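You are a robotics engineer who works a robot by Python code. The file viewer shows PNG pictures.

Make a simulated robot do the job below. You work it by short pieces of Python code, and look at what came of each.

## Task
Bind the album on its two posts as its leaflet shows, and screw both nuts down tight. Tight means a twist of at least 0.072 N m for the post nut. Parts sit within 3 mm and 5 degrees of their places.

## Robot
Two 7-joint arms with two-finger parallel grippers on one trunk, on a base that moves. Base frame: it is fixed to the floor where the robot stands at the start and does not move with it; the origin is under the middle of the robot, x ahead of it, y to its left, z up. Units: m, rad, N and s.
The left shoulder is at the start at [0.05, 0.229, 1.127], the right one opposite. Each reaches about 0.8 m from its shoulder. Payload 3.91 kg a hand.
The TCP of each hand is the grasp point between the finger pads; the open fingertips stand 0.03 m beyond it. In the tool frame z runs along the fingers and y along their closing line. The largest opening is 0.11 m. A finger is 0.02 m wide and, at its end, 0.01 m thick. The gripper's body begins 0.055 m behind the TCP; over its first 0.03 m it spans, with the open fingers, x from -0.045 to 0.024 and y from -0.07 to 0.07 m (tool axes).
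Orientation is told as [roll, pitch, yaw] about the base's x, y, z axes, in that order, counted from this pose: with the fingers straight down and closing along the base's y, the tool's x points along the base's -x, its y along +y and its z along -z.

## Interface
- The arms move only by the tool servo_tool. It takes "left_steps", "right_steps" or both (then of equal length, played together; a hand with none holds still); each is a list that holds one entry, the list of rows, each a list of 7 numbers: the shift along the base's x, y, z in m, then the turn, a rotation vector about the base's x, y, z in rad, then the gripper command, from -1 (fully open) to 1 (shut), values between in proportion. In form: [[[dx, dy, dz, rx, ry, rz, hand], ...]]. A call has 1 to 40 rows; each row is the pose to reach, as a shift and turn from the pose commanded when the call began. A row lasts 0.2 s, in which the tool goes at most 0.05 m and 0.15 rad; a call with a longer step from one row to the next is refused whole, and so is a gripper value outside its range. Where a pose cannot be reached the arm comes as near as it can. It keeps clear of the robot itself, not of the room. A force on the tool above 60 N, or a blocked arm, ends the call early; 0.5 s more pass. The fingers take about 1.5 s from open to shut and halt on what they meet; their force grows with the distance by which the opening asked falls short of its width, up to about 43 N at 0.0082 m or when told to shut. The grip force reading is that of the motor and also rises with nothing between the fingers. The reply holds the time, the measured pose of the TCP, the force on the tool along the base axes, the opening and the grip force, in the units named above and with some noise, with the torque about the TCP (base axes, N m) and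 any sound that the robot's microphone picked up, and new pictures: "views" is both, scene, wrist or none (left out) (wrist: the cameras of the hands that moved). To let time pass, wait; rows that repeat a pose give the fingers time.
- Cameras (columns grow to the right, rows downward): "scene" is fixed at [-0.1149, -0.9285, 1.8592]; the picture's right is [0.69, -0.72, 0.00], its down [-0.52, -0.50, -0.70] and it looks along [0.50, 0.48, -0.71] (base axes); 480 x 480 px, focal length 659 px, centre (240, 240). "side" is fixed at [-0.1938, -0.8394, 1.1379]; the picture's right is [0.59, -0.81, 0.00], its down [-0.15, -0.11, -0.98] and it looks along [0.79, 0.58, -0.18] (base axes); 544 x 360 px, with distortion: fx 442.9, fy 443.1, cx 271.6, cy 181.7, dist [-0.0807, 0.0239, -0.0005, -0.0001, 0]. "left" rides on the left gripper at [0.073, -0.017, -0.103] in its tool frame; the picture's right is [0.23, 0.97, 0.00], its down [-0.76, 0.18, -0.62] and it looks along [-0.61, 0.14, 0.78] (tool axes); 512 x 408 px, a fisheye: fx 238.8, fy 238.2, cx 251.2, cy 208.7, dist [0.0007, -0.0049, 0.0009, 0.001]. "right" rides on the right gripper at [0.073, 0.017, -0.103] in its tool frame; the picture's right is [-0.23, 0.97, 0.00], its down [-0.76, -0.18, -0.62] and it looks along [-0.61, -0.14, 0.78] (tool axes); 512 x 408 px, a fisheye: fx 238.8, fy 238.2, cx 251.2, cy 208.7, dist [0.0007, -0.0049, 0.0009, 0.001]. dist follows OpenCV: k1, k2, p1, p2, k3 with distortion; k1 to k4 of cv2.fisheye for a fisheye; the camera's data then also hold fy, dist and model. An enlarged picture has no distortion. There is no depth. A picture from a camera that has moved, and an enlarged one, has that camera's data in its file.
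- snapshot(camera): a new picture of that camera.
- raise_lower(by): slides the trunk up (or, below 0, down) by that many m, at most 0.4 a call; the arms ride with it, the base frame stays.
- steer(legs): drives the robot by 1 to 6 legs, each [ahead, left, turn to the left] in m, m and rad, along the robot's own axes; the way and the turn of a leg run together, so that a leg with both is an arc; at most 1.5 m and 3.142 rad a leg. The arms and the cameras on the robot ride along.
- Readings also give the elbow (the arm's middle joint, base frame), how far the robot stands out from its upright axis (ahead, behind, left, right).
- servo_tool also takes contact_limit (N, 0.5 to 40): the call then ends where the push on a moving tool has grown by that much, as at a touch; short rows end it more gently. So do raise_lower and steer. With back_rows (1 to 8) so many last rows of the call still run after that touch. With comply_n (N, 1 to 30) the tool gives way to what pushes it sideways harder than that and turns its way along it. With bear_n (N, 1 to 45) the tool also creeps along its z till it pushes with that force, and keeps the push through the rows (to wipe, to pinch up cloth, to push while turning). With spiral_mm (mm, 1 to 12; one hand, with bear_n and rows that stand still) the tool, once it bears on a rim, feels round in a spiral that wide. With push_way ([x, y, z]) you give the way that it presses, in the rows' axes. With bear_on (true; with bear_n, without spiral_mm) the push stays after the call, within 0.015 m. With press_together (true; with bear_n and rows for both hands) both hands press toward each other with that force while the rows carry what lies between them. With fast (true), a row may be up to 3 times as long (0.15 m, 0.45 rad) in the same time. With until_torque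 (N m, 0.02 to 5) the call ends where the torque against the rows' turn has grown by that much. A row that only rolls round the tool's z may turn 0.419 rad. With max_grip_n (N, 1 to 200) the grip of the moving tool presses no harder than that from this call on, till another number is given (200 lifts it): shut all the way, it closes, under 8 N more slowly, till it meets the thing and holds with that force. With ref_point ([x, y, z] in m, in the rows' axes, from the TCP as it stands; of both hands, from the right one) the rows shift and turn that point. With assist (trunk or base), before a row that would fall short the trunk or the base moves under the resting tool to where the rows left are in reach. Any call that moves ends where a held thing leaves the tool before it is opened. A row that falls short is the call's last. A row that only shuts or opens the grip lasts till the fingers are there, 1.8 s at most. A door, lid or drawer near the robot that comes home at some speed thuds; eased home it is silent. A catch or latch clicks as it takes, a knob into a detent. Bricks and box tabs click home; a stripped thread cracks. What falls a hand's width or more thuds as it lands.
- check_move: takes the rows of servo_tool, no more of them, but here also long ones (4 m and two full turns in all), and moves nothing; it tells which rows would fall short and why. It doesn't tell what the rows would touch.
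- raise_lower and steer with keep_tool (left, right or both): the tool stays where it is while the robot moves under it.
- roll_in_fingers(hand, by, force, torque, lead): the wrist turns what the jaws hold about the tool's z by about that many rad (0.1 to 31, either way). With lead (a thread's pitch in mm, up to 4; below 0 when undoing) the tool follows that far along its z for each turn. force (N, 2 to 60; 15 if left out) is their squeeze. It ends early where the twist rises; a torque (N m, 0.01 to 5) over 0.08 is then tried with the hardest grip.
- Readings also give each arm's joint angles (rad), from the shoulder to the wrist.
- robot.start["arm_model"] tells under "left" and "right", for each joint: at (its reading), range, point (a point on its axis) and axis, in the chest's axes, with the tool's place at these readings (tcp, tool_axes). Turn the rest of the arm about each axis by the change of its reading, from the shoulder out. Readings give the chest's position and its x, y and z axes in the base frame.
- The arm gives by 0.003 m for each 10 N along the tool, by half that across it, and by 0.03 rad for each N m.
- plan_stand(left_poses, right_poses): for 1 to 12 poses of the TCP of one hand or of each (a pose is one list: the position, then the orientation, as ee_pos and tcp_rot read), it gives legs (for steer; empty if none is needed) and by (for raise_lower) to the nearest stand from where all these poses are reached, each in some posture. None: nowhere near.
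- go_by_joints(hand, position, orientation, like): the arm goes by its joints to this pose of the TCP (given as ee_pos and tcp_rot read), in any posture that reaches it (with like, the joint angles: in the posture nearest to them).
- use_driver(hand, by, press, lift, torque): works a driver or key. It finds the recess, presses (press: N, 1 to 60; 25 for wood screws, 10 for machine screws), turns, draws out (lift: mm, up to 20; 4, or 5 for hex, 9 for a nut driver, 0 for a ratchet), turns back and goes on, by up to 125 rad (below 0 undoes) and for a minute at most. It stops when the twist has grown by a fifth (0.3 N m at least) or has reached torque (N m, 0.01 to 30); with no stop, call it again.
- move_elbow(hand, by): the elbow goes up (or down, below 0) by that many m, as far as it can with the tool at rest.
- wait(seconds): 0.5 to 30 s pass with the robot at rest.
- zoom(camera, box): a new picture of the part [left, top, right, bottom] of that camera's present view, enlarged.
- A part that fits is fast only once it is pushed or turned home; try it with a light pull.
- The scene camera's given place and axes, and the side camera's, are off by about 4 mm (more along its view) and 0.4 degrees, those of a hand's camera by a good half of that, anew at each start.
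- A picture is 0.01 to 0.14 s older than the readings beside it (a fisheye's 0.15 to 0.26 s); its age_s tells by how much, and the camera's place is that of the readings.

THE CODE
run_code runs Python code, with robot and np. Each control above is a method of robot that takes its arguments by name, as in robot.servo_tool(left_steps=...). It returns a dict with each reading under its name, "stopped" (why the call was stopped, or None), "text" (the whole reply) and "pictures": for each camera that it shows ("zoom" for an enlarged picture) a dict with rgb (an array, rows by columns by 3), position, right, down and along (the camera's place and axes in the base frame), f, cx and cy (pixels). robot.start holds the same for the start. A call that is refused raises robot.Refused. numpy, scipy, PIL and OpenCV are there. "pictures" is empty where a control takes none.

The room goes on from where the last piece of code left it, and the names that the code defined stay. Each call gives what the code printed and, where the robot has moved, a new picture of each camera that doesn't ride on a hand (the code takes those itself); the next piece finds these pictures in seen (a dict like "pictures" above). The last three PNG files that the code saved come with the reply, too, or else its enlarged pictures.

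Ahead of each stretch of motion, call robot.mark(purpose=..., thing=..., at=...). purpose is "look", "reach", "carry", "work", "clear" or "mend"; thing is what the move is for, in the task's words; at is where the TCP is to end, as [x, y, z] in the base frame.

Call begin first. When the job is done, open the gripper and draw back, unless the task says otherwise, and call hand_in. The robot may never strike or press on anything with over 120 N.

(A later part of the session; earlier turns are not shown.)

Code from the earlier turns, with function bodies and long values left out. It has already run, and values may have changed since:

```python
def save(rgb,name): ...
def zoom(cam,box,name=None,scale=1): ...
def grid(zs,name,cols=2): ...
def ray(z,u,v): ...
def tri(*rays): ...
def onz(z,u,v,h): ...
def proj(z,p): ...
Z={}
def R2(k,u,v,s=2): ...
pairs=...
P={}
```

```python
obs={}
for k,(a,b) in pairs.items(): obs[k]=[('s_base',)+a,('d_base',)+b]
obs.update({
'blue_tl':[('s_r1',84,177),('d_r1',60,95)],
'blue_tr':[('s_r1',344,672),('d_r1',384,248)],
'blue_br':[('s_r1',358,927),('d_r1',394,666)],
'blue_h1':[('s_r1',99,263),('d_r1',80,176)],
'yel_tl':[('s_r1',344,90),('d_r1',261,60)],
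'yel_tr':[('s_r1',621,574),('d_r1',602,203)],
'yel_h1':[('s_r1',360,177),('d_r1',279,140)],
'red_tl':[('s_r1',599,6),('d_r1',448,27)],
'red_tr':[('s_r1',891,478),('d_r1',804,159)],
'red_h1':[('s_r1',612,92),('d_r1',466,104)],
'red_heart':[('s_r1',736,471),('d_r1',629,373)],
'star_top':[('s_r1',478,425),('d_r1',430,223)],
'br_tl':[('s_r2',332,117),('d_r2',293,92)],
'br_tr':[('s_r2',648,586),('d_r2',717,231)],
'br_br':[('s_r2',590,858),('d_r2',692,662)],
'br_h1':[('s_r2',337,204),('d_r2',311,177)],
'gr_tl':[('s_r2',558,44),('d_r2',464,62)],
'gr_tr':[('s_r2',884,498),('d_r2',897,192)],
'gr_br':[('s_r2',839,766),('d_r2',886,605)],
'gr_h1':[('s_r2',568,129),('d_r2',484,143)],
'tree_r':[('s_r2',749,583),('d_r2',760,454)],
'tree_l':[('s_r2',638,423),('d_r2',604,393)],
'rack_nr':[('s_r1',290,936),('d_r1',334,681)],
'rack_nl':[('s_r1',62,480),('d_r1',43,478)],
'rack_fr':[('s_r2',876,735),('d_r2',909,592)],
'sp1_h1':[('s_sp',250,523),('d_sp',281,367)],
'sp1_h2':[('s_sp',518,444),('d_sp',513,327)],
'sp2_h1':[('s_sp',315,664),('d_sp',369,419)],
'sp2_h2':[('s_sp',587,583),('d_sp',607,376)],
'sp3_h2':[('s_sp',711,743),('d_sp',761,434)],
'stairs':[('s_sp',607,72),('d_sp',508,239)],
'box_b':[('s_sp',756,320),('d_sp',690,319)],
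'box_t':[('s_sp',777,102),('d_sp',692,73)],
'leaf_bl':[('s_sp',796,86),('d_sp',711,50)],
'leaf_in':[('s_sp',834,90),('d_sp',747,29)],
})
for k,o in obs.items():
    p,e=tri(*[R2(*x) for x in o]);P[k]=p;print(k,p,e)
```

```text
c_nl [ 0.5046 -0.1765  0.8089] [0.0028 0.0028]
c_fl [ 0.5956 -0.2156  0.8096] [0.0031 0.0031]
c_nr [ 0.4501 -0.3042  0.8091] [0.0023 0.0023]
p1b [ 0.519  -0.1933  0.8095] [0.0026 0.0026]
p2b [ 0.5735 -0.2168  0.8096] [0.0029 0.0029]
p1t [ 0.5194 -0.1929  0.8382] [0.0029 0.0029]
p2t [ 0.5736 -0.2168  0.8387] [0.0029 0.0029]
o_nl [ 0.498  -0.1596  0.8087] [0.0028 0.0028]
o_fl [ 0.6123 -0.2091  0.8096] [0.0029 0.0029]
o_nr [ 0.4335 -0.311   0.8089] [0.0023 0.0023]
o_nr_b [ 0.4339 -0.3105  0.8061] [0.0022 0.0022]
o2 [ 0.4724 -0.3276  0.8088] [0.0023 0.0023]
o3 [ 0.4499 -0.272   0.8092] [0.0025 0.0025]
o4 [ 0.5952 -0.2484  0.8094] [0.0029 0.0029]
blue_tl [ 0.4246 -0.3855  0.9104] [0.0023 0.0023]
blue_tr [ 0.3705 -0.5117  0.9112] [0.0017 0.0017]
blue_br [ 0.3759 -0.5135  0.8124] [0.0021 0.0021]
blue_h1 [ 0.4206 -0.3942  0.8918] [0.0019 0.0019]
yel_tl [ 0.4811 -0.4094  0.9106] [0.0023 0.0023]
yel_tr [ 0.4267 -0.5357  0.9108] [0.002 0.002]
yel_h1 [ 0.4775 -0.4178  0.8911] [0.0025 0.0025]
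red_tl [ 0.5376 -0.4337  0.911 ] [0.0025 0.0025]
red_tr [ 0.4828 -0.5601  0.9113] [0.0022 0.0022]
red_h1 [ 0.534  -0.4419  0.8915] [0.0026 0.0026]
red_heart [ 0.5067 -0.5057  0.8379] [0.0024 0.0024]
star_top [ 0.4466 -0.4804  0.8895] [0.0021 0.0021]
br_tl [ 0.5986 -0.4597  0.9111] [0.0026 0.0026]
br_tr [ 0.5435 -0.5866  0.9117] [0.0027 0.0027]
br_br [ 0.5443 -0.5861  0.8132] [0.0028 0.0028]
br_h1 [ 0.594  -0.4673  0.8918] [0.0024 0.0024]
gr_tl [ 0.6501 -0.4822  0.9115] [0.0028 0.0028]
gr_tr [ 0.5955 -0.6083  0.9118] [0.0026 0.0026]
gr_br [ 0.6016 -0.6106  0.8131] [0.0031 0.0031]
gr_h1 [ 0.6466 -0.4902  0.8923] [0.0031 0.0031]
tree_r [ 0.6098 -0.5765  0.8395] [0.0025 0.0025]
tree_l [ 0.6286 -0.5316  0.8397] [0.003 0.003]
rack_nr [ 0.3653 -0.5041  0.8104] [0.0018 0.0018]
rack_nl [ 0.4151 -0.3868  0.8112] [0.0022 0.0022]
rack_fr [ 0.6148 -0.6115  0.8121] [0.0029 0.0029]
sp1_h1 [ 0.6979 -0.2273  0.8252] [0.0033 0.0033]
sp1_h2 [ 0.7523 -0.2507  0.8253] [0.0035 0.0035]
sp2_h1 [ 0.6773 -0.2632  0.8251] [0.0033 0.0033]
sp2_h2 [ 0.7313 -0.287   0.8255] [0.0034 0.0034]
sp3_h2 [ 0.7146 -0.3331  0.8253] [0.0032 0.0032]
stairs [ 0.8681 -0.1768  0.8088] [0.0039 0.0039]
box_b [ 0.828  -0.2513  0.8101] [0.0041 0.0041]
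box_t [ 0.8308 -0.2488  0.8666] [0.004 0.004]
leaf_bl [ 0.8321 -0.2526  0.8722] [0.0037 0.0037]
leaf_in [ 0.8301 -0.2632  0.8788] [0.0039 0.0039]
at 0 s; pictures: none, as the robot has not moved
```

```python
from scipy.optimize import least_squares
from scipy.spatial.transform import Rotation as Rot
def corr(z,c):
    R=Rot.from_rotvec(c[3:]).as_matrix()
    y=dict(z);y['position']=np.array(z['position'])+c[:3]
    for k in('right','down','along'): y[k]=R@np.array(z[k])
    return y
names=list(obs)
def px(u,v,s=2): return np.array([(u+.5)/s-.5,(v+.5)/s-.5])
flat=['c_nl','c_fl','c_nr','o_nl','o_fl','o_nr','o2','o3','o4']
def res(x):
    cs={'s':x[:6],'d':x[6:12]};pts=x[12:].reshape(-1,3);r=[]
    D=dict(zip(names,pts))
    ZZ={k:corr(Z[k],cs[k[0]]) for k in Z}
    for n,p in D.items():
        for k,u,v in obs[n]:
            r+=list((proj(ZZ[k],p)-px(u,v))/1.0)
    for c in cs.values(): r+=list(c[:3]/0.004)+list(c[3:]/0.005)
    d=lambda a,b:np.linalg.norm(D[a]-D[b])
    r+=[(d('p1t','p2t')-.06)/.0004,(d('sp1_h1','sp1_h2')-.06)/.0004,(d('sp2_h1','sp2_h2')-.06)/.0004,(d('c_nl','c_fl')-.1003)/.0005,(d('c_nl','c_nr')-.1403)/.0005]
    for grp in (flat,['sp1_h1','sp1_h2','sp2_h1','sp2_h2','sp3_h2'],[a+b for a in('blue','yel','red','br','gr') for b in('_tl','_tr')],['o_nr_b','stairs']):
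        zz=np.array([D[k][2] for k in grp]);r+=list((zz-zz.mean())/.0004)
    return np.array(r)
x0=np.concatenate([np.zeros(12)]+[P[n] for n in names])
s=least_squares(res,x0,loss='soft_l1',x_scale=0.001)
CS={'s':s.x[:6],'d':s.x[6:12]};print(CS,s.cost)
Q=dict(zip(names,s.x[12:].reshape(-1,3)))
d=Q['c_fl']-Q['c_nl'];print(np.arctan2(d[1],d[0]));d=Q['c_nl']-Q['c_nr'];print(np.arctan2(d[1],d[0])-np.pi/2)
d=Q['gr_tl']-Q['blue_tl'];print(np.arctan2(d[1],d[0]))
TH=-0.405
def Wm(th): return Rot.from_euler('z',th).as_matrix()
W=Wm(TH)
for k in names: print(k,Q[k],W.T@Q[k])
ZC={k:corr(Z[k],CS[k[0]]) for k in Z}
def RC(k,u,v,s=2): return ray(ZC[k],*px(u,v,s))
Z['s_n1']=zoom('scene',[170,190,250,270],'a.png',2)
Z['d_all']=zoom('side',[170,95,410,253],'b.png',2)
```

```text
{'s': array([ 0.0004, -0.0015,  0.0007,  0.0032, -0.0012,  0.0035]), 'd': array([-0.0004,  0.0015, -0.0007,  0.0009,  0.0039, -0.0033])} 6.622158065109929
-0.4006232069429123
-0.4031576111454247
-0.40219573975142064
c_nl [ 0.5111 -0.1676  0.8028] [0.5358 0.0474 0.8028]
c_fl [ 0.6034 -0.2067  0.8029] [0.6361 0.0478 0.8029]
c_nr [ 0.4561 -0.2966  0.8029] [ 0.536  -0.0929  0.8029]
p1b [ 0.5257 -0.1845  0.8033] [0.5559 0.0376 0.8033]
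p2b [ 0.581  -0.2081  0.8031] [0.616  0.0377 0.8031]
p1t [ 0.526  -0.1843  0.8324] [0.5561 0.0378 0.8324]
p2t [ 0.581  -0.2082  0.8326] [0.6161 0.0376 0.8326]
o_nl [ 0.5043 -0.1506  0.8028] [0.5229 0.0603 0.8028]
o_fl [ 0.6203 -0.2001  0.8029] [0.649  0.0605 0.8029]
o_nr [ 0.4392 -0.3036  0.8029] [ 0.5233 -0.1059  0.8029]
o_nr_b [ 0.4394 -0.3033  0.8003] [ 0.5233 -0.1056  0.8003]
o2 [ 0.4784 -0.3204  0.8028] [ 0.566  -0.106   0.8028]
o3 [ 0.4559 -0.264   0.803 ] [ 0.523 -0.063  0.803]
o4 [ 0.6028 -0.24    0.8028] [0.6486 0.0169 0.8028]
blue_tl [ 0.4296 -0.3797  0.9059] [ 0.5444 -0.1797  0.9059]
blue_tr [ 0.3753 -0.5067  0.9061] [ 0.5446 -0.3179  0.9061]
blue_br [ 0.3809 -0.5082  0.8063] [ 0.5504 -0.317   0.8063]
blue_h1 [ 0.4258 -0.3881  0.8869] [ 0.5443 -0.189   0.8869]
yel_tl [ 0.4867 -0.4037  0.9059] [ 0.6064 -0.1793  0.9059]
yel_tr [ 0.4318 -0.5311  0.906 ] [ 0.6062 -0.318   0.906 ]
yel_h1 [ 0.4834 -0.4119  0.8859] [ 0.6066 -0.1882  0.8859]
red_tl [ 0.5439 -0.428   0.9059] [ 0.6686 -0.1791  0.9059]
red_tr [ 0.4887 -0.5556  0.906 ] [ 0.668  -0.3181  0.906 ]
red_h1 [ 0.5405 -0.4361  0.886 ] [ 0.6686 -0.1879  0.886 ]
red_heart [ 0.5131 -0.5003  0.8317] [ 0.6688 -0.2577  0.8317]
star_top [ 0.4521 -0.4751  0.8844] [ 0.6027 -0.2586  0.8844]
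br_tl [ 0.6056 -0.4542  0.9059] [ 0.7356 -0.1788  0.9059]
br_tr [ 0.5501 -0.5822  0.9061] [ 0.735  -0.3184  0.9061]
br_br [ 0.5512 -0.5814  0.8065] [ 0.7357 -0.3172  0.8065]
br_h1 [ 0.6012 -0.4616  0.8861] [ 0.7345 -0.1874  0.8861]
gr_tl [ 0.6578 -0.4768  0.9059] [ 0.7925 -0.179   0.9059]
gr_tr [ 0.6027 -0.6041  0.906 ] [ 0.792  -0.3178  0.906 ]
gr_br [ 0.6092 -0.606   0.8061] [ 0.7987 -0.317   0.8061]
gr_h1 [ 0.6546 -0.4847  0.8863] [ 0.7926 -0.1876  0.8863]
tree_r [ 0.6174 -0.5716  0.8329] [ 0.7926 -0.2821  0.8329]
tree_l [ 0.6364 -0.5263  0.833 ] [ 0.7923 -0.2329  0.833 ]
rack_nr [ 0.3703 -0.4987  0.8043] [ 0.5368 -0.3124  0.8043]
rack_nl [ 0.4206 -0.3802  0.8051] [ 0.5363 -0.1837  0.8051]
rack_fr [ 0.6225 -0.6069  0.805 ] [ 0.8113 -0.3126  0.805 ]
sp1_h1 [ 0.707  -0.2183  0.8183] [0.7359 0.0779 0.8183]
sp1_h2 [ 0.7622 -0.2419  0.8182] [0.7959 0.078  0.8182]
sp2_h1 [ 0.6861 -0.2548  0.8183] [0.731  0.0362 0.8183]
sp2_h2 [ 0.7412 -0.2785  0.8183] [0.7909 0.0361 0.8183]
sp3_h2 [ 0.7238 -0.3254  0.8183] [ 0.7935 -0.0138  0.8183]
stairs [ 0.8806 -0.1663  0.8005] [0.8748 0.1941 0.8005]
box_b [ 0.8392 -0.2422  0.8023] [0.8668 0.1081 0.8023]
box_t [ 0.8419 -0.24    0.8596] [0.8683 0.1111 0.8596]
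leaf_bl [ 0.843  -0.2438  0.8654] [0.8709 0.1081 0.8654]
leaf_in [ 0.841  -0.2546  0.872 ] [0.8733 0.0974 0.872 ]
at 0 s; pictures: a.png, b.png
```

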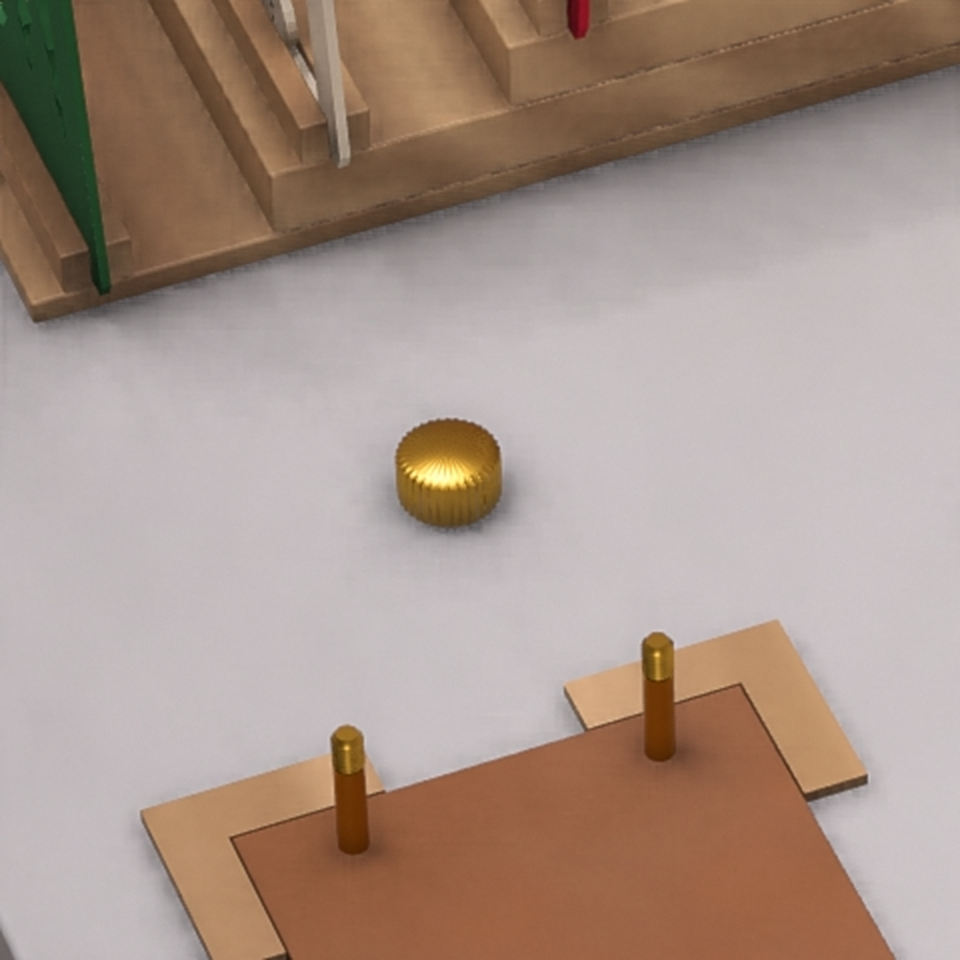

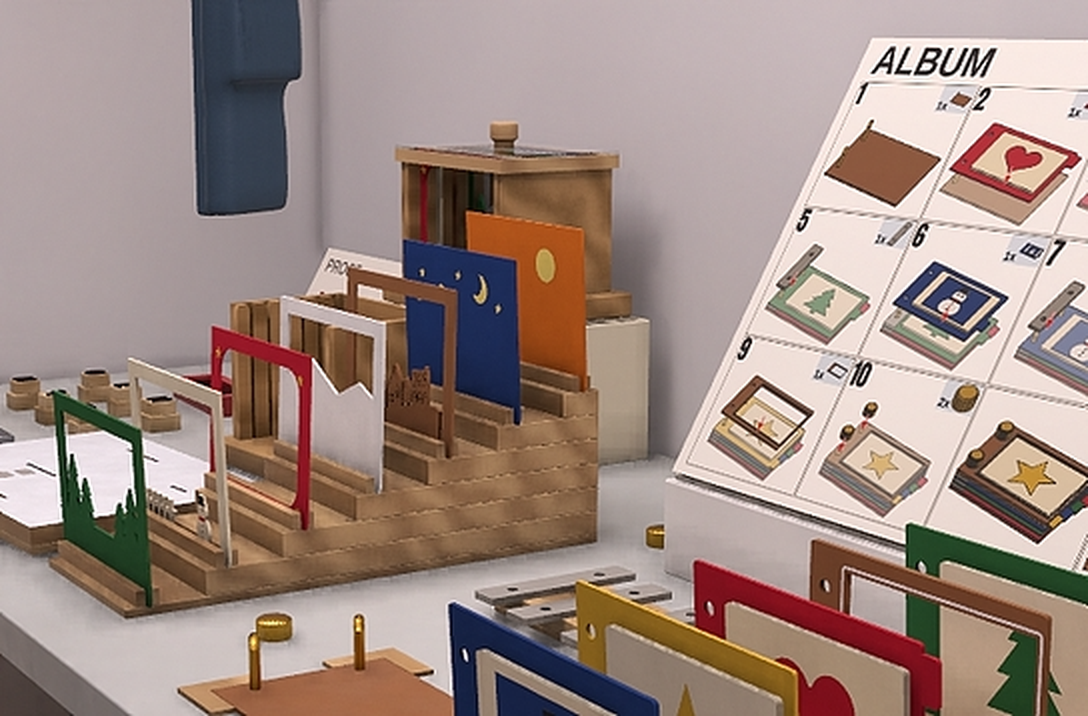

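```python
Z['s_low']=zoom('scene',[0,200,280,480],'a.png',2)
Z['d_low']=zoom('side',[0,150,318,360],'b.png',2)
Z['d_grip']=zoom('side',[40,0,280,158],'c.png',2)
ZC={k:corr(Z[k],CS[k[0]]) for k in Z}
TH=-0.402;W=Wm(TH)
def T(p): return W.T@np.array(p)
def B(p): return W@np.array(p,float)
def oz(k,u,v,h): return T(onz(ZC[k],*px(u,v),h))
print('edge',oz('s_base',0,655,.8),oz('s_base',138,958,.8))
p,e=tri(RC('s_n1',448,453),RC('d_base',333,120));print('nut1 top',p,T(p),e)
p,e=tri(RC('s_sp',798,80),RC('d_sp',675,208));print('nut2 top',p,T(p),e)
p,e=tri(RC('s_nut',388,36),RC('d_all',583,228));print('orange',p,T(p),e)
p,e=tri(RC('s_nut',225,124),RC('d_all',517,258));print('blue',p,T(p),e)
p,e=tri(RC('s_nut',888,75),RC('d_all',813,205));print('leaf',p,T(p),e)
print('stairs front',oz('s_n1',35,321,.8))
for k in names: print(k,T(Q[k]))
```

```text
edge [ 0.4914 -0.02    0.8   ] [ 0.4907 -0.0972  0.8   ]
nut1 top [ 0.6024 -0.13    0.8113] [0.6053 0.1161 0.8113] [0. 0.]
nut2 top [ 0.8974 -0.2043  0.8106] [0.9058 0.1631 0.8106] [0.0007 0.0007]
orange [ 0.8588 -0.167   1.009 ] [0.8557 0.1823 1.009 ] [0.0001 0.0001]
blue [ 0.8133 -0.148   0.9932] [0.8063 0.182  0.9932] [0.0002 0.0002]
leaf [ 0.9203 -0.2928  1.0255] [0.9615 0.0906 1.0255] [0.0018 0.0018]
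stairs front [0.5481 0.1927 0.8   ]
c_nl [0.5359 0.0458 0.8028]
c_fl [0.6362 0.0459 0.8029]
c_nr [ 0.5358 -0.0945  0.8029]
p1b [0.556  0.0359 0.8033]
p2b [0.6161 0.0358 0.8031]
p1t [0.5562 0.0362 0.8324]
p2t [0.6162 0.0357 0.8326]
o_nl [0.5231 0.0587 0.8028]
o_fl [0.6492 0.0586 0.8029]
o_nr [ 0.523  -0.1075  0.8029]
o_nr_b [ 0.523  -0.1072  0.8003]
o2 [ 0.5656 -0.1077  0.8028]
o3 [ 0.5228 -0.0646  0.803 ]
o4 [0.6487 0.015  0.8028]
blue_tl [ 0.5439 -0.1813  0.9059]
blue_tr [ 0.5437 -0.3195  0.9061]
blue_br [ 0.5494 -0.3187  0.8063]
blue_h1 [ 0.5437 -0.1906  0.8869]
yel_tl [ 0.6058 -0.1811  0.9059]
yel_tr [ 0.6052 -0.3198  0.906 ]
yel_h1 [ 0.606  -0.19    0.8859]
red_tl [ 0.668  -0.1811  0.9059]
red_tr [ 0.6671 -0.3201  0.906 ]
red_h1 [ 0.6681 -0.1899  0.886 ]
red_heart [ 0.668  -0.2597  0.8317]
star_top [ 0.6019 -0.2604  0.8844]
br_tl [ 0.735  -0.181   0.9059]
br_tr [ 0.734  -0.3206  0.9061]
br_br [ 0.7347 -0.3194  0.8065]
br_h1 [ 0.7339 -0.1896  0.8861]
gr_tl [ 0.7919 -0.1814  0.9059]
gr_tr [ 0.791  -0.3201  0.906 ]
gr_br [ 0.7977 -0.3194  0.8061]
gr_h1 [ 0.792  -0.19    0.8863]
tree_r [ 0.7918 -0.2845  0.8329]
tree_l [ 0.7916 -0.2353  0.833 ]
rack_nr [ 0.5359 -0.314   0.8043]
rack_nl [ 0.5358 -0.1853  0.8051]
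rack_fr [ 0.8104 -0.315   0.805 ]
sp1_h1 [0.7361 0.0757 0.8183]
sp1_h2 [0.7961 0.0756 0.8182]
sp2_h1 [0.7311 0.034  0.8183]
sp2_h2 [0.7911 0.0337 0.8183]
sp3_h2 [ 0.7934 -0.0162  0.8183]
stairs [0.8754 0.1915 0.8005]
box_b [0.8671 0.1055 0.8023]
box_t [0.8687 0.1085 0.8596]
leaf_bl [0.8712 0.1055 0.8654]
leaf_in [0.8736 0.0948 0.872 ]
at 0 s; pictures: a.png, b.png, c.png
```

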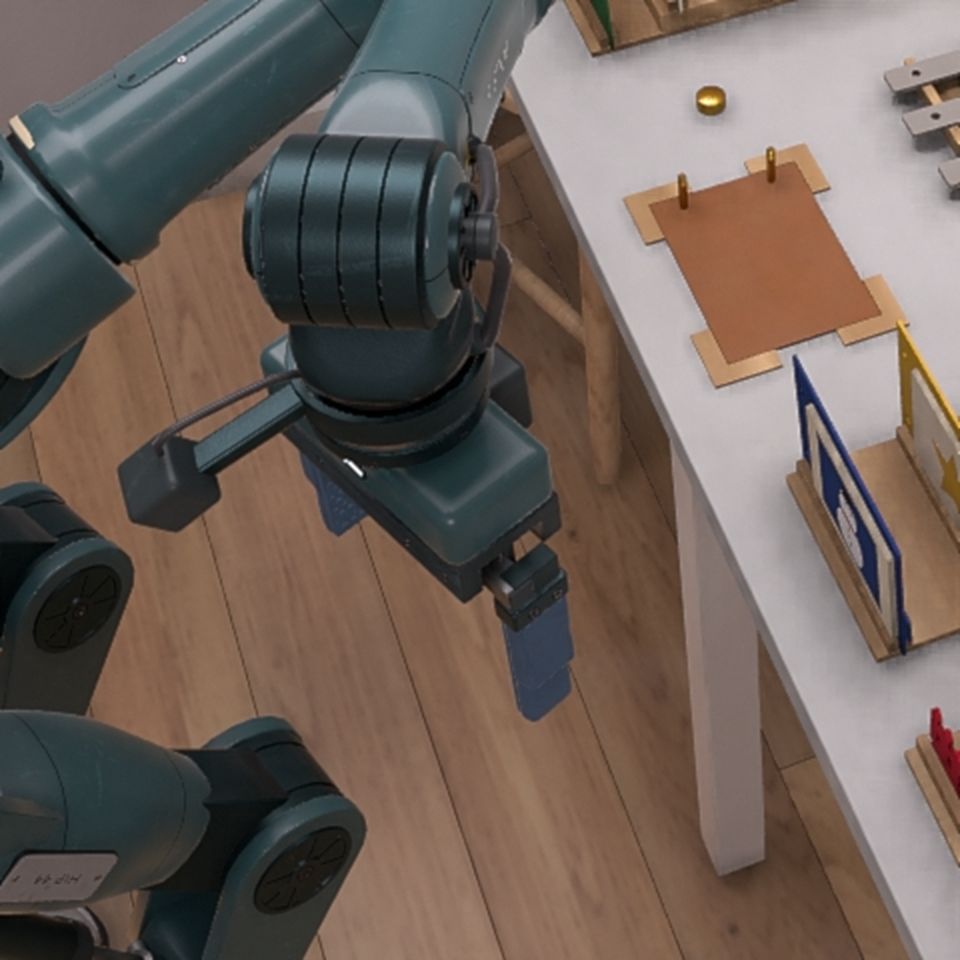

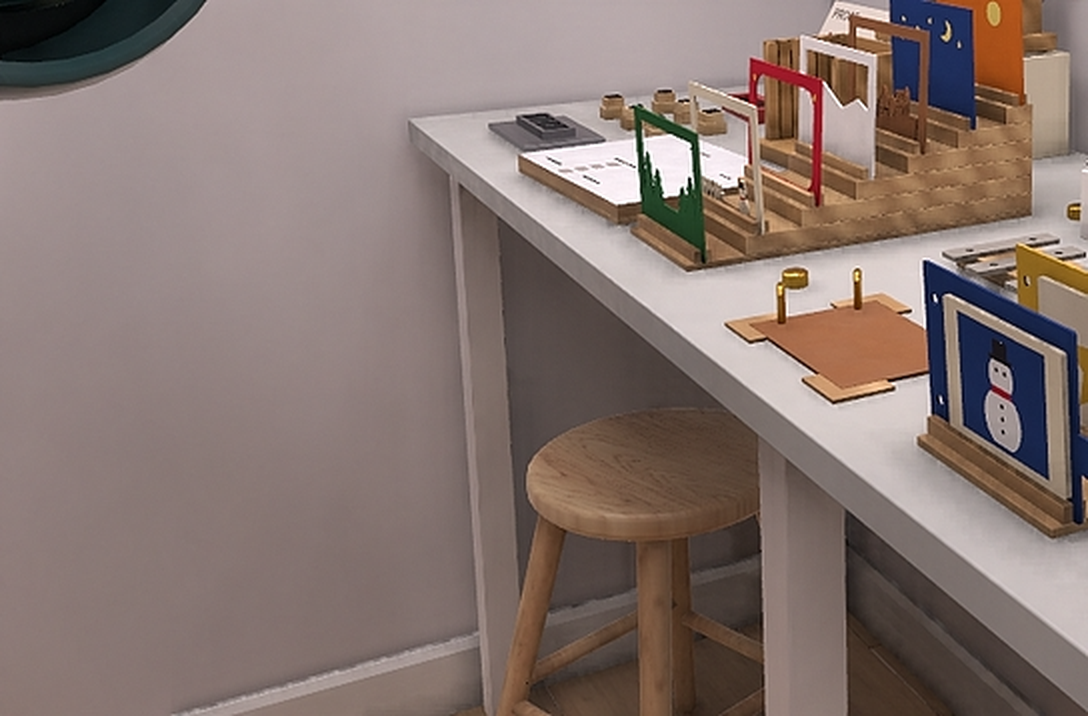

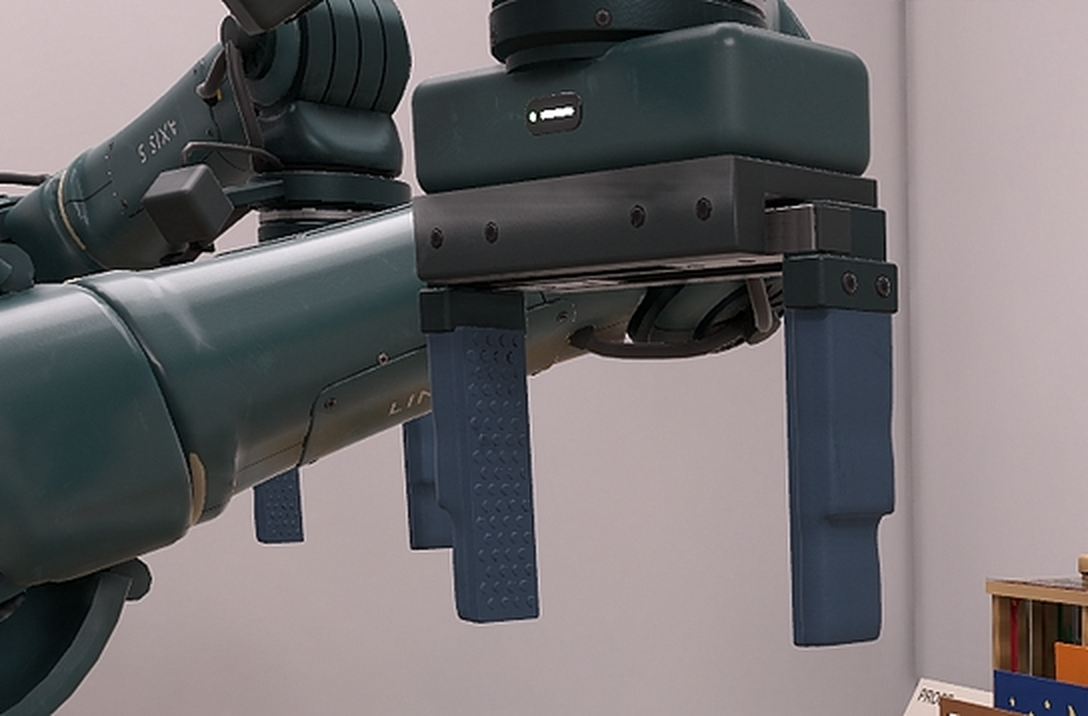

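```python
for uv in [(720,877),(765,860),(700,835),(607,483)]: print('floor',oz('s_low',*uv,0))
for nm,uv in [('rknee',(303,866)),('rknee front',(365,825)),('lknee',(82,605))]:
    o,d=RC('s_low',*uv)
    for y in (-0.25,-0.2,-0.15,-0.1,0.05,0.1,0.15): print(nm,y,o+d*(y-o[1])/d[1])
def rpy(R):
    R0=np.diag([-1.,1,-1]); return Rot.from_matrix(R@R0.T).as_euler('xyz')
def Rof(e): return Rot.from_euler('xyz',e).as_matrix()@np.diag([-1.,1,-1])
print(robot.plan_stand(left_poses=[list(B([0.906,0.163,0.832]))+[0,0,TH-1.0]])['text'])
print(robot.plan_stand(right_poses=[list(B([0.906,0.163,0.832]))+[0,0,TH-1.0]])['text'])
print(robot.plan_stand(left_poses=[list(B([0.586,-0.02,0.832]))+[0,0,TH-1.57],list(B([0.76,-0.02,0.84]))+[0,0,TH]],right_poses=[list(B([0.79,-0.3,0.92]))+[0,0,TH+1.57]])['text'])
sl=robot.snapshot(camera='left')['pictures']['left'];sr=robot.snapshot(camera='right')['pictures']['right']
print({k:v for k,v in sl.items() if k!='rgb'})
grid([sl,sr],'a.png')
Z['s_lh']=zoom('scene',[0,20,170,190],'b.png',2)
Z['s_rh']=zoom('scene',[20,230,210,420],'c.png',2)
```

```text
floor [ 0.5326 -0.0124  0.    ]
floor [ 0.5747 -0.013   0.    ]
floor [0.5304 0.0314 0.    ]
floor [0.5789 0.4238 0.    ]
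rknee -0.25 [ 0.1301 -0.25    0.5699]
rknee -0.2 [ 0.1481 -0.2     0.4751]
rknee -0.15 [ 0.1661 -0.15    0.3803]
rknee -0.1 [ 0.1841 -0.1     0.2854]
rknee 0.05 [0.238  0.05   0.0009]
rknee 0.1 [ 0.256  0.1   -0.094]
rknee 0.15 [ 0.274   0.15   -0.1888]
rknee front -0.25 [ 0.1754 -0.25    0.5592]
rknee front -0.2 [ 0.1967 -0.2     0.4635]
rknee front -0.15 [ 0.2181 -0.15    0.3679]
rknee front -0.1 [ 0.2394 -0.1     0.2723]
rknee front 0.05 [ 0.3033  0.05   -0.0147]
rknee front 0.1 [ 0.3246  0.1    -0.1103]
rknee front 0.15 [ 0.3459  0.15   -0.2059]
lknee -0.25 [ 0.0704 -0.25    0.9228]
lknee -0.2 [ 0.084  -0.2     0.8539]
lknee -0.15 [ 0.0976 -0.15    0.785 ]
lknee -0.1 [ 0.1112 -0.1     0.7161]
lknee 0.05 [0.1519 0.05   0.5094]
lknee 0.1 [0.1655 0.1    0.4405]
lknee 0.15 [0.1791 0.15   0.3716]
legs: [[0.225, 0.0, 0.0], [0.0, 0.0, -1.571]]
by: 0.0
legs: [[0.375, 0.15, 0.0]]
by: -0.1
legs: [[0.15, -0.3, 0.0], [0.0, 0.0, -0.262]]
by: -0.1
{'position': array([ 0.2772, -0.0551,  1.229 ]), 'right': array([-0.2268,  0.9739,  0.    ]), 'down': array([0.7606, 0.1772, 0.6246]), 'along': array([ 0.6084,  0.1417, -0.7809]), 'f': 238.8, 'cx': 251.2, 'cy': 208.7, 'fy': 238.2, 'dist': array([ 0.0007, -0.0049,  0.0009,  0.001 ]), 'model': 'fisheye', 'age_s': 0.23}
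at 0 s; pictures: scene, side, a.png, b.png, c.png
```

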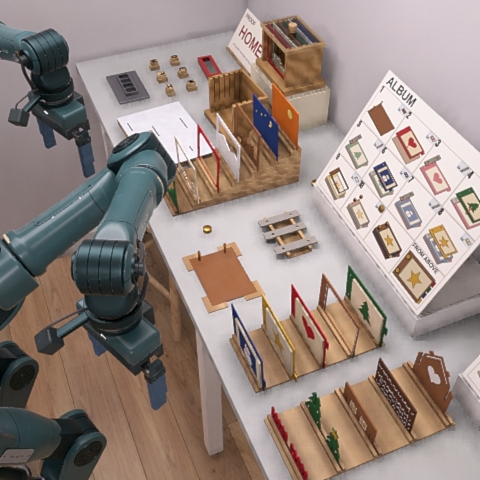

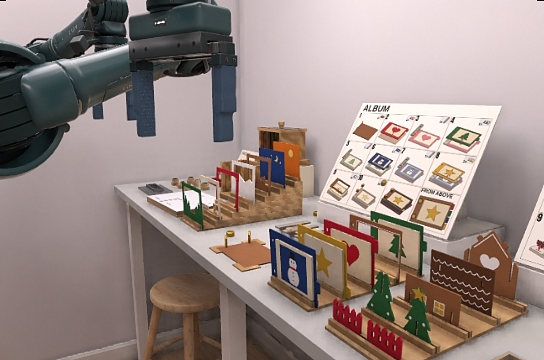

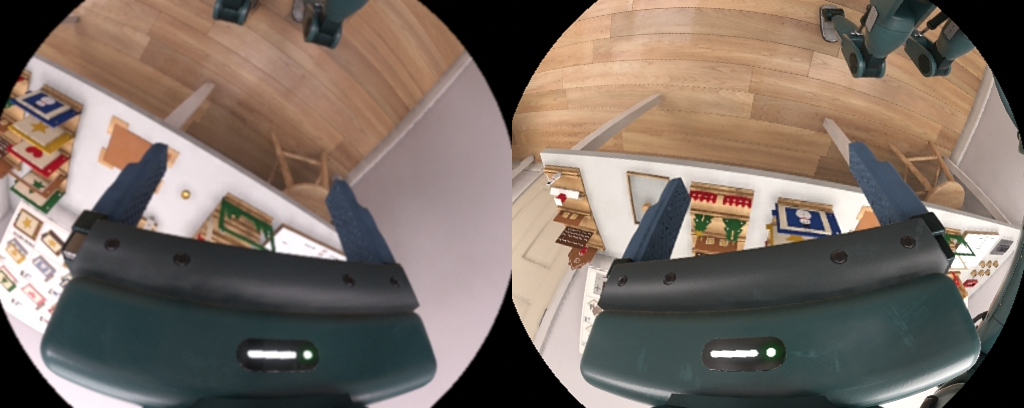

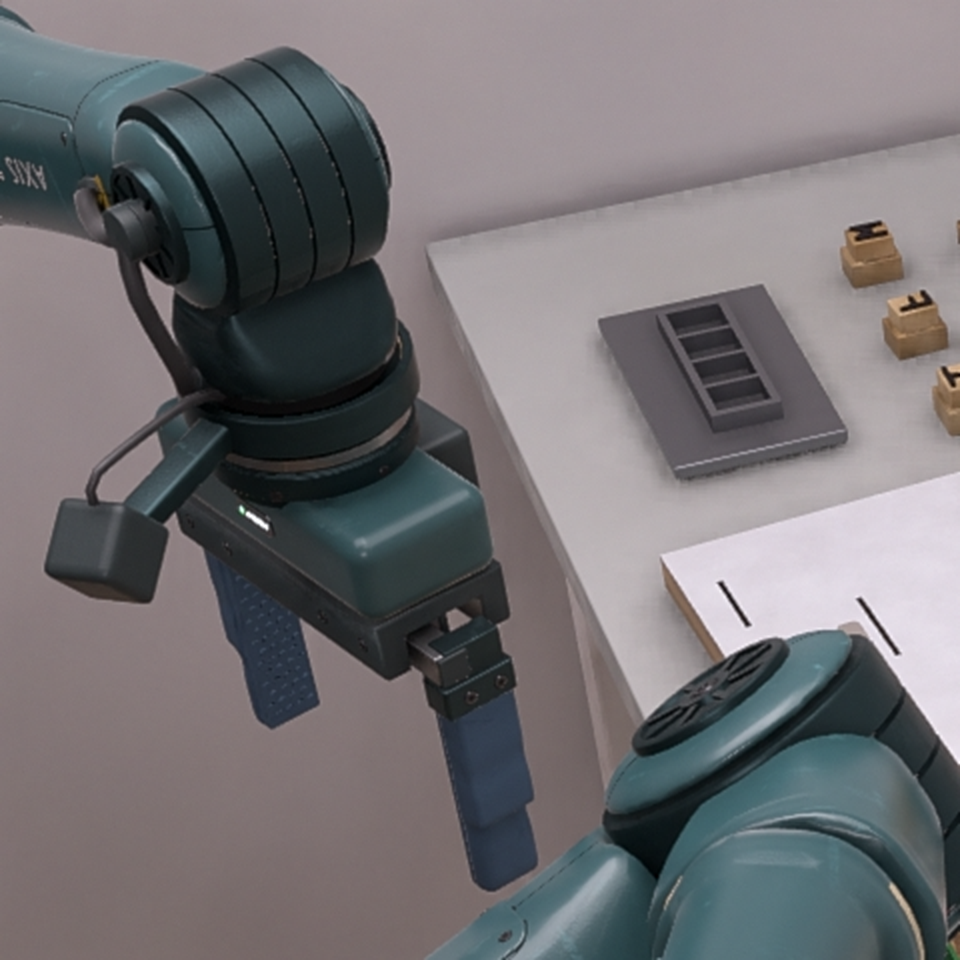

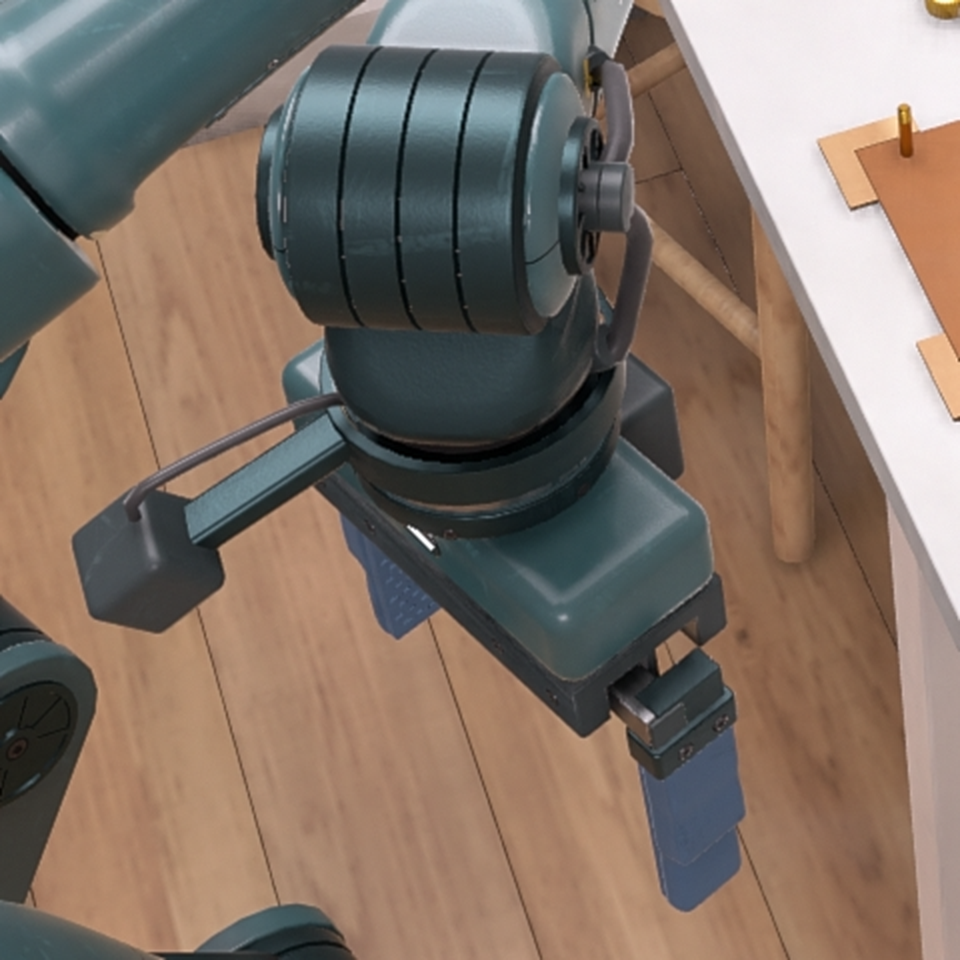

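```python
AM=robot.start['arm_model']
def fk(h,q):
    m=AM[h];R=np.eye(3);t=np.zeros(3);pts=[];axs=[]
    for i in range(7):
        a=np.array(m['axis'][i]);a=a/np.linalg.norm(a);p=np.array(m['point'][i])
        pts.append(R@p+t);axs.append(R@a)
        Ri=Rot.from_rotvec(a*(q[i]-m['at'][i])).as_matrix()
        t=t+R@(p-Ri@p);R=R@Ri
    return R@np.array(m['tcp'])+t,R@np.array(m['tool_axes']).T,np.array(pts),np.array(axs)
def ik(h,p,R,q0,elb=None,w=0.003):
    rg=np.array(AM[h]['range'])
    def f(q):
        pp,RR,pts,_=fk(h,q)
        r=list(pp-p)+list(0.2*Rot.from_matrix(RR@R.T).as_rotvec())+list(w*0.1*(q-q0))
        if elb is not None: r.append(0.05*(pts[3][2]-elb))
        return r
    s=least_squares(f,np.clip(q0,rg[:,0]+1e-3,rg[:,1]-1e-3),bounds=(rg[:,0],rg[:,1]),max_nfev=60)
    return s.x,np.linalg.norm(s.fun[:6]),np.min(np.minimum(s.x-rg[:,0],rg[:,1]-s.x))
def Rax(x,z):
    x=np.array(x,float);z=np.array(z,float);z/=np.linalg.norm(z);x=x-z*(x@z);x/=np.linalg.norm(x)
    return np.stack([x,np.cross(z,x),z],1)
def rx(a): return Rot.from_euler('x',a).as_matrix()
def ry(a): return Rot.from_euler('y',a).as_matrix()
def rz(a): return Rot.from_euler('z',a).as_matrix()
def GR(phi): return Rax([np.sin(phi),np.cos(phi),0],[-np.cos(phi),np.sin(phi),0])
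GL=Rax([0,1,0],[0,0,-1])
chest=np.array([0.25,-0.09,1.127])
qr=np.array(robot.start['right_joint angles']);ql=np.array(robot.start['left_joint angles'])
for phi,psi in((0.7,0),(0.7,-0.35),(0.52,-0.35)):
  print('phi',phi,psi)
  gp=np.array([0.042,-0.063,0])
  for elb in (-0.15,-0.05,0.05):
    q=np.array([1.2,0.6,1.0,1.6,0.5,1.0,-0.5])
    for nm,c,Rp in (('blue',[0.547,-0.25,0.856],ry(-np.pi/2-0.06)),('green',[0.795,-0.25,0.856],ry(-np.pi/2-0.06)),('hand',[0.57,-0.06,0.99],rz(psi))):
        q,e,m=ik('right',np.array(c)+Rp@gp-chest,Rp@GR(phi),q,elb);print(elb,nm,q.round(2),round(e,4),round(m,2),(fk('right',q)[2][3]+chest).round(2))
for elb in (-0.05,0.05,0.1):
    q=ql.copy();q[6]=2.3
    for nm,c in (('hand',[0.57,-0.05,1.03]),('alb',[0.586,-0.015,0.835]),('sp',[0.765,0.075,0.843])):
        q,e,m=ik('left',np.array(c)-chest,GL,q,elb);print(elb,nm,q.round(2),round(e,4),round(m,2),(fk('left',q)[2][3]+chest).round(2))
Z['s_g']=zoom('scene',[255,290,465,480],'a.png',2)
Z['d_g']=zoom('side',[320,212,544,360],'b.png',2)
```

```text
phi 0.7 0
-0.15 blue [-0.22  1.06  0.12  2.34 -1.49  1.36 -0.96] 0.0 0.18 [ 0.29 -0.59  0.98]
-0.15 green [ 0.86  0.68 -0.6   1.33 -1.58  1.55 -1.22] 0.0 0.46 [ 0.5  -0.5   0.98]
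-0.15 hand [ 0.98  0.5  -1.1   1.45 -0.53  1.63  0.08] 0.0 0.38 [ 0.54 -0.45  0.98]
-0.05 blue [-0.3   1.42  0.03  2.34 -1.32  1.   -1.03] 0.0 0.18 [ 0.31 -0.63  1.08]
-0.05 green [ 1.32  0.88 -1.44  1.33 -1.05  1.17 -1.32] 0.0 0.84 [ 0.51 -0.55  1.08]
-0.05 hand [ 1.4   0.55 -1.75  1.45 -0.1   1.51 -0.29] 0.0 0.49 [ 0.57 -0.46  1.08]
0.05 blue [-0.39  1.78 -0.04  2.34 -1.04  0.66 -1.22] 0.0 0.18 [ 0.34 -0.62  1.18]
0.05 green [-1.15  2.53  0.47  1.33  0.01  0.87 -1.9 ] 0.0001 0.0 [ 0.54 -0.49  1.22]
0.05 hand [-1.15  2.57  0.7   1.77  0.33  1.31 -0.66] 0.0632 0.0 [ 0.55 -0.48  1.22]
phi 0.7 -0.35
-0.15 blue [-0.22  1.06  0.12  2.34 -1.49  1.36 -0.96] 0.0 0.18 [ 0.29 -0.59  0.98]
-0.15 green [ 0.86  0.68 -0.6   1.33 -1.58  1.55 -1.22] 0.0 0.46 [ 0.5  -0.5   0.98]
-0.15 hand [ 0.84  0.77 -1.06  1.82 -0.53  1.2   0.08] 0.0 0.7 [ 0.48 -0.52  0.98]
-0.05 blue [-0.3   1.42  0.03  2.34 -1.32  1.   -1.03] 0.0 0.18 [ 0.31 -0.63  1.08]
-0.05 green [ 1.32  0.88 -1.44  1.33 -1.05  1.17 -1.32] 0.0 0.84 [ 0.51 -0.55  1.08]
-0.05 hand [ 1.36  0.83 -1.74  1.82 -0.07  1.08 -0.32] 0.0 0.7 [ 0.52 -0.53  1.08]
0.05 blue [-0.39  1.78 -0.04  2.34 -1.04  0.66 -1.22] 0.0 0.18 [ 0.34 -0.62  1.18]
0.05 green [-1.15  2.53  0.47  1.33  0.01  0.87 -1.9 ] 0.0001 0.0 [ 0.54 -0.49  1.22]
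0.05 hand [-1.15  2.57  0.57  1.88  0.58  1.17 -0.88] 0.015 0.0 [ 0.55 -0.48  1.22]
phi 0.52 -0.35
-0.15 blue [-0.05  1.07 -0.01  2.4  -1.64  1.48 -0.8 ] 0.0 0.11 [ 0.31 -0.59  0.98]
-0.15 green [ 0.88  0.64 -0.6   1.39 -1.77  1.64 -1.13] 0.0 0.37 [ 0.51 -0.49  0.98]
-0.15 hand [ 0.9   0.67 -1.09  1.69 -0.52  1.4   0.08] 0.0 0.61 [ 0.5  -0.5   0.98]
-0.05 blue [ 0.16  1.42 -0.37  2.4  -1.51  1.11 -0.79] 0.0 0.11 [ 0.33 -0.62  1.08]
-0.05 green [ 1.32  0.85 -1.39  1.39 -1.29  1.24 -1.15] 0.0 0.77 [ 0.51 -0.54  1.08]
-0.05 hand [ 1.38  0.73 -1.75  1.69 -0.1   1.28 -0.29] 0.0 0.73 [ 0.54 -0.51  1.08]
0.05 blue [ 2.26  1.46 -2.57  2.4  -1.41  0.89 -0.82] 0.0002 0.0 [ 0.34 -0.63  1.14]
0.05 green [ 1.84  0.77 -2.22  1.39 -0.73  0.92 -1.37] 0.0 0.34 [ 0.53 -0.52  1.18]
0.05 hand [ 1.81  0.54 -2.37  1.69  0.36  1.33 -0.71] 0.0 0.2 [ 0.57 -0.47  1.18]
-0.05 hand [ 2.35  0.34 -2.01  2.08 -0.95  1.16  3.  ] 0.0018 0.0 [0.52 0.23 1.33]
-0.05 alb [ 2.15  0.03 -2.57  2.06 -1.16  0.52  3.  ] 0.0088 0.0 [0.57 0.14 1.28]
-0.05 sp [ 1.39  0.59 -1.6   1.47 -1.71  1.43  2.47] 0.0 0.53 [0.56 0.29 1.08]
0.05 hand [ 2.35  0.34 -2.02  2.08 -0.94  1.15  3.  ] 0.0011 0.0 [0.52 0.22 1.33]
0.05 alb [ 2.16  0.03 -2.57  2.06 -1.16  0.52  3.  ] 0.0088 0.0 [0.57 0.14 1.28]
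0.05 sp [ 1.79  0.46 -2.23  1.47 -1.28  1.05  2.44] 0.0 0.34 [0.58 0.26 1.18]
0.1 hand [ 2.36  0.33 -2.02  2.08 -0.94  1.15  3.  ] 0.0007 0.0 [0.52 0.22 1.33]
0.1 alb [ 2.16  0.03 -2.57  2.06 -1.16  0.52  3.  ] 0.0088 0.0 [0.57 0.14 1.28]
0.1 sp [ 1.97  0.29 -2.56  1.47 -0.94  0.83  2.3 ] 0.0 0.0 [0.58 0.22 1.23]
at 0 s; pictures: a.png, b.png
```

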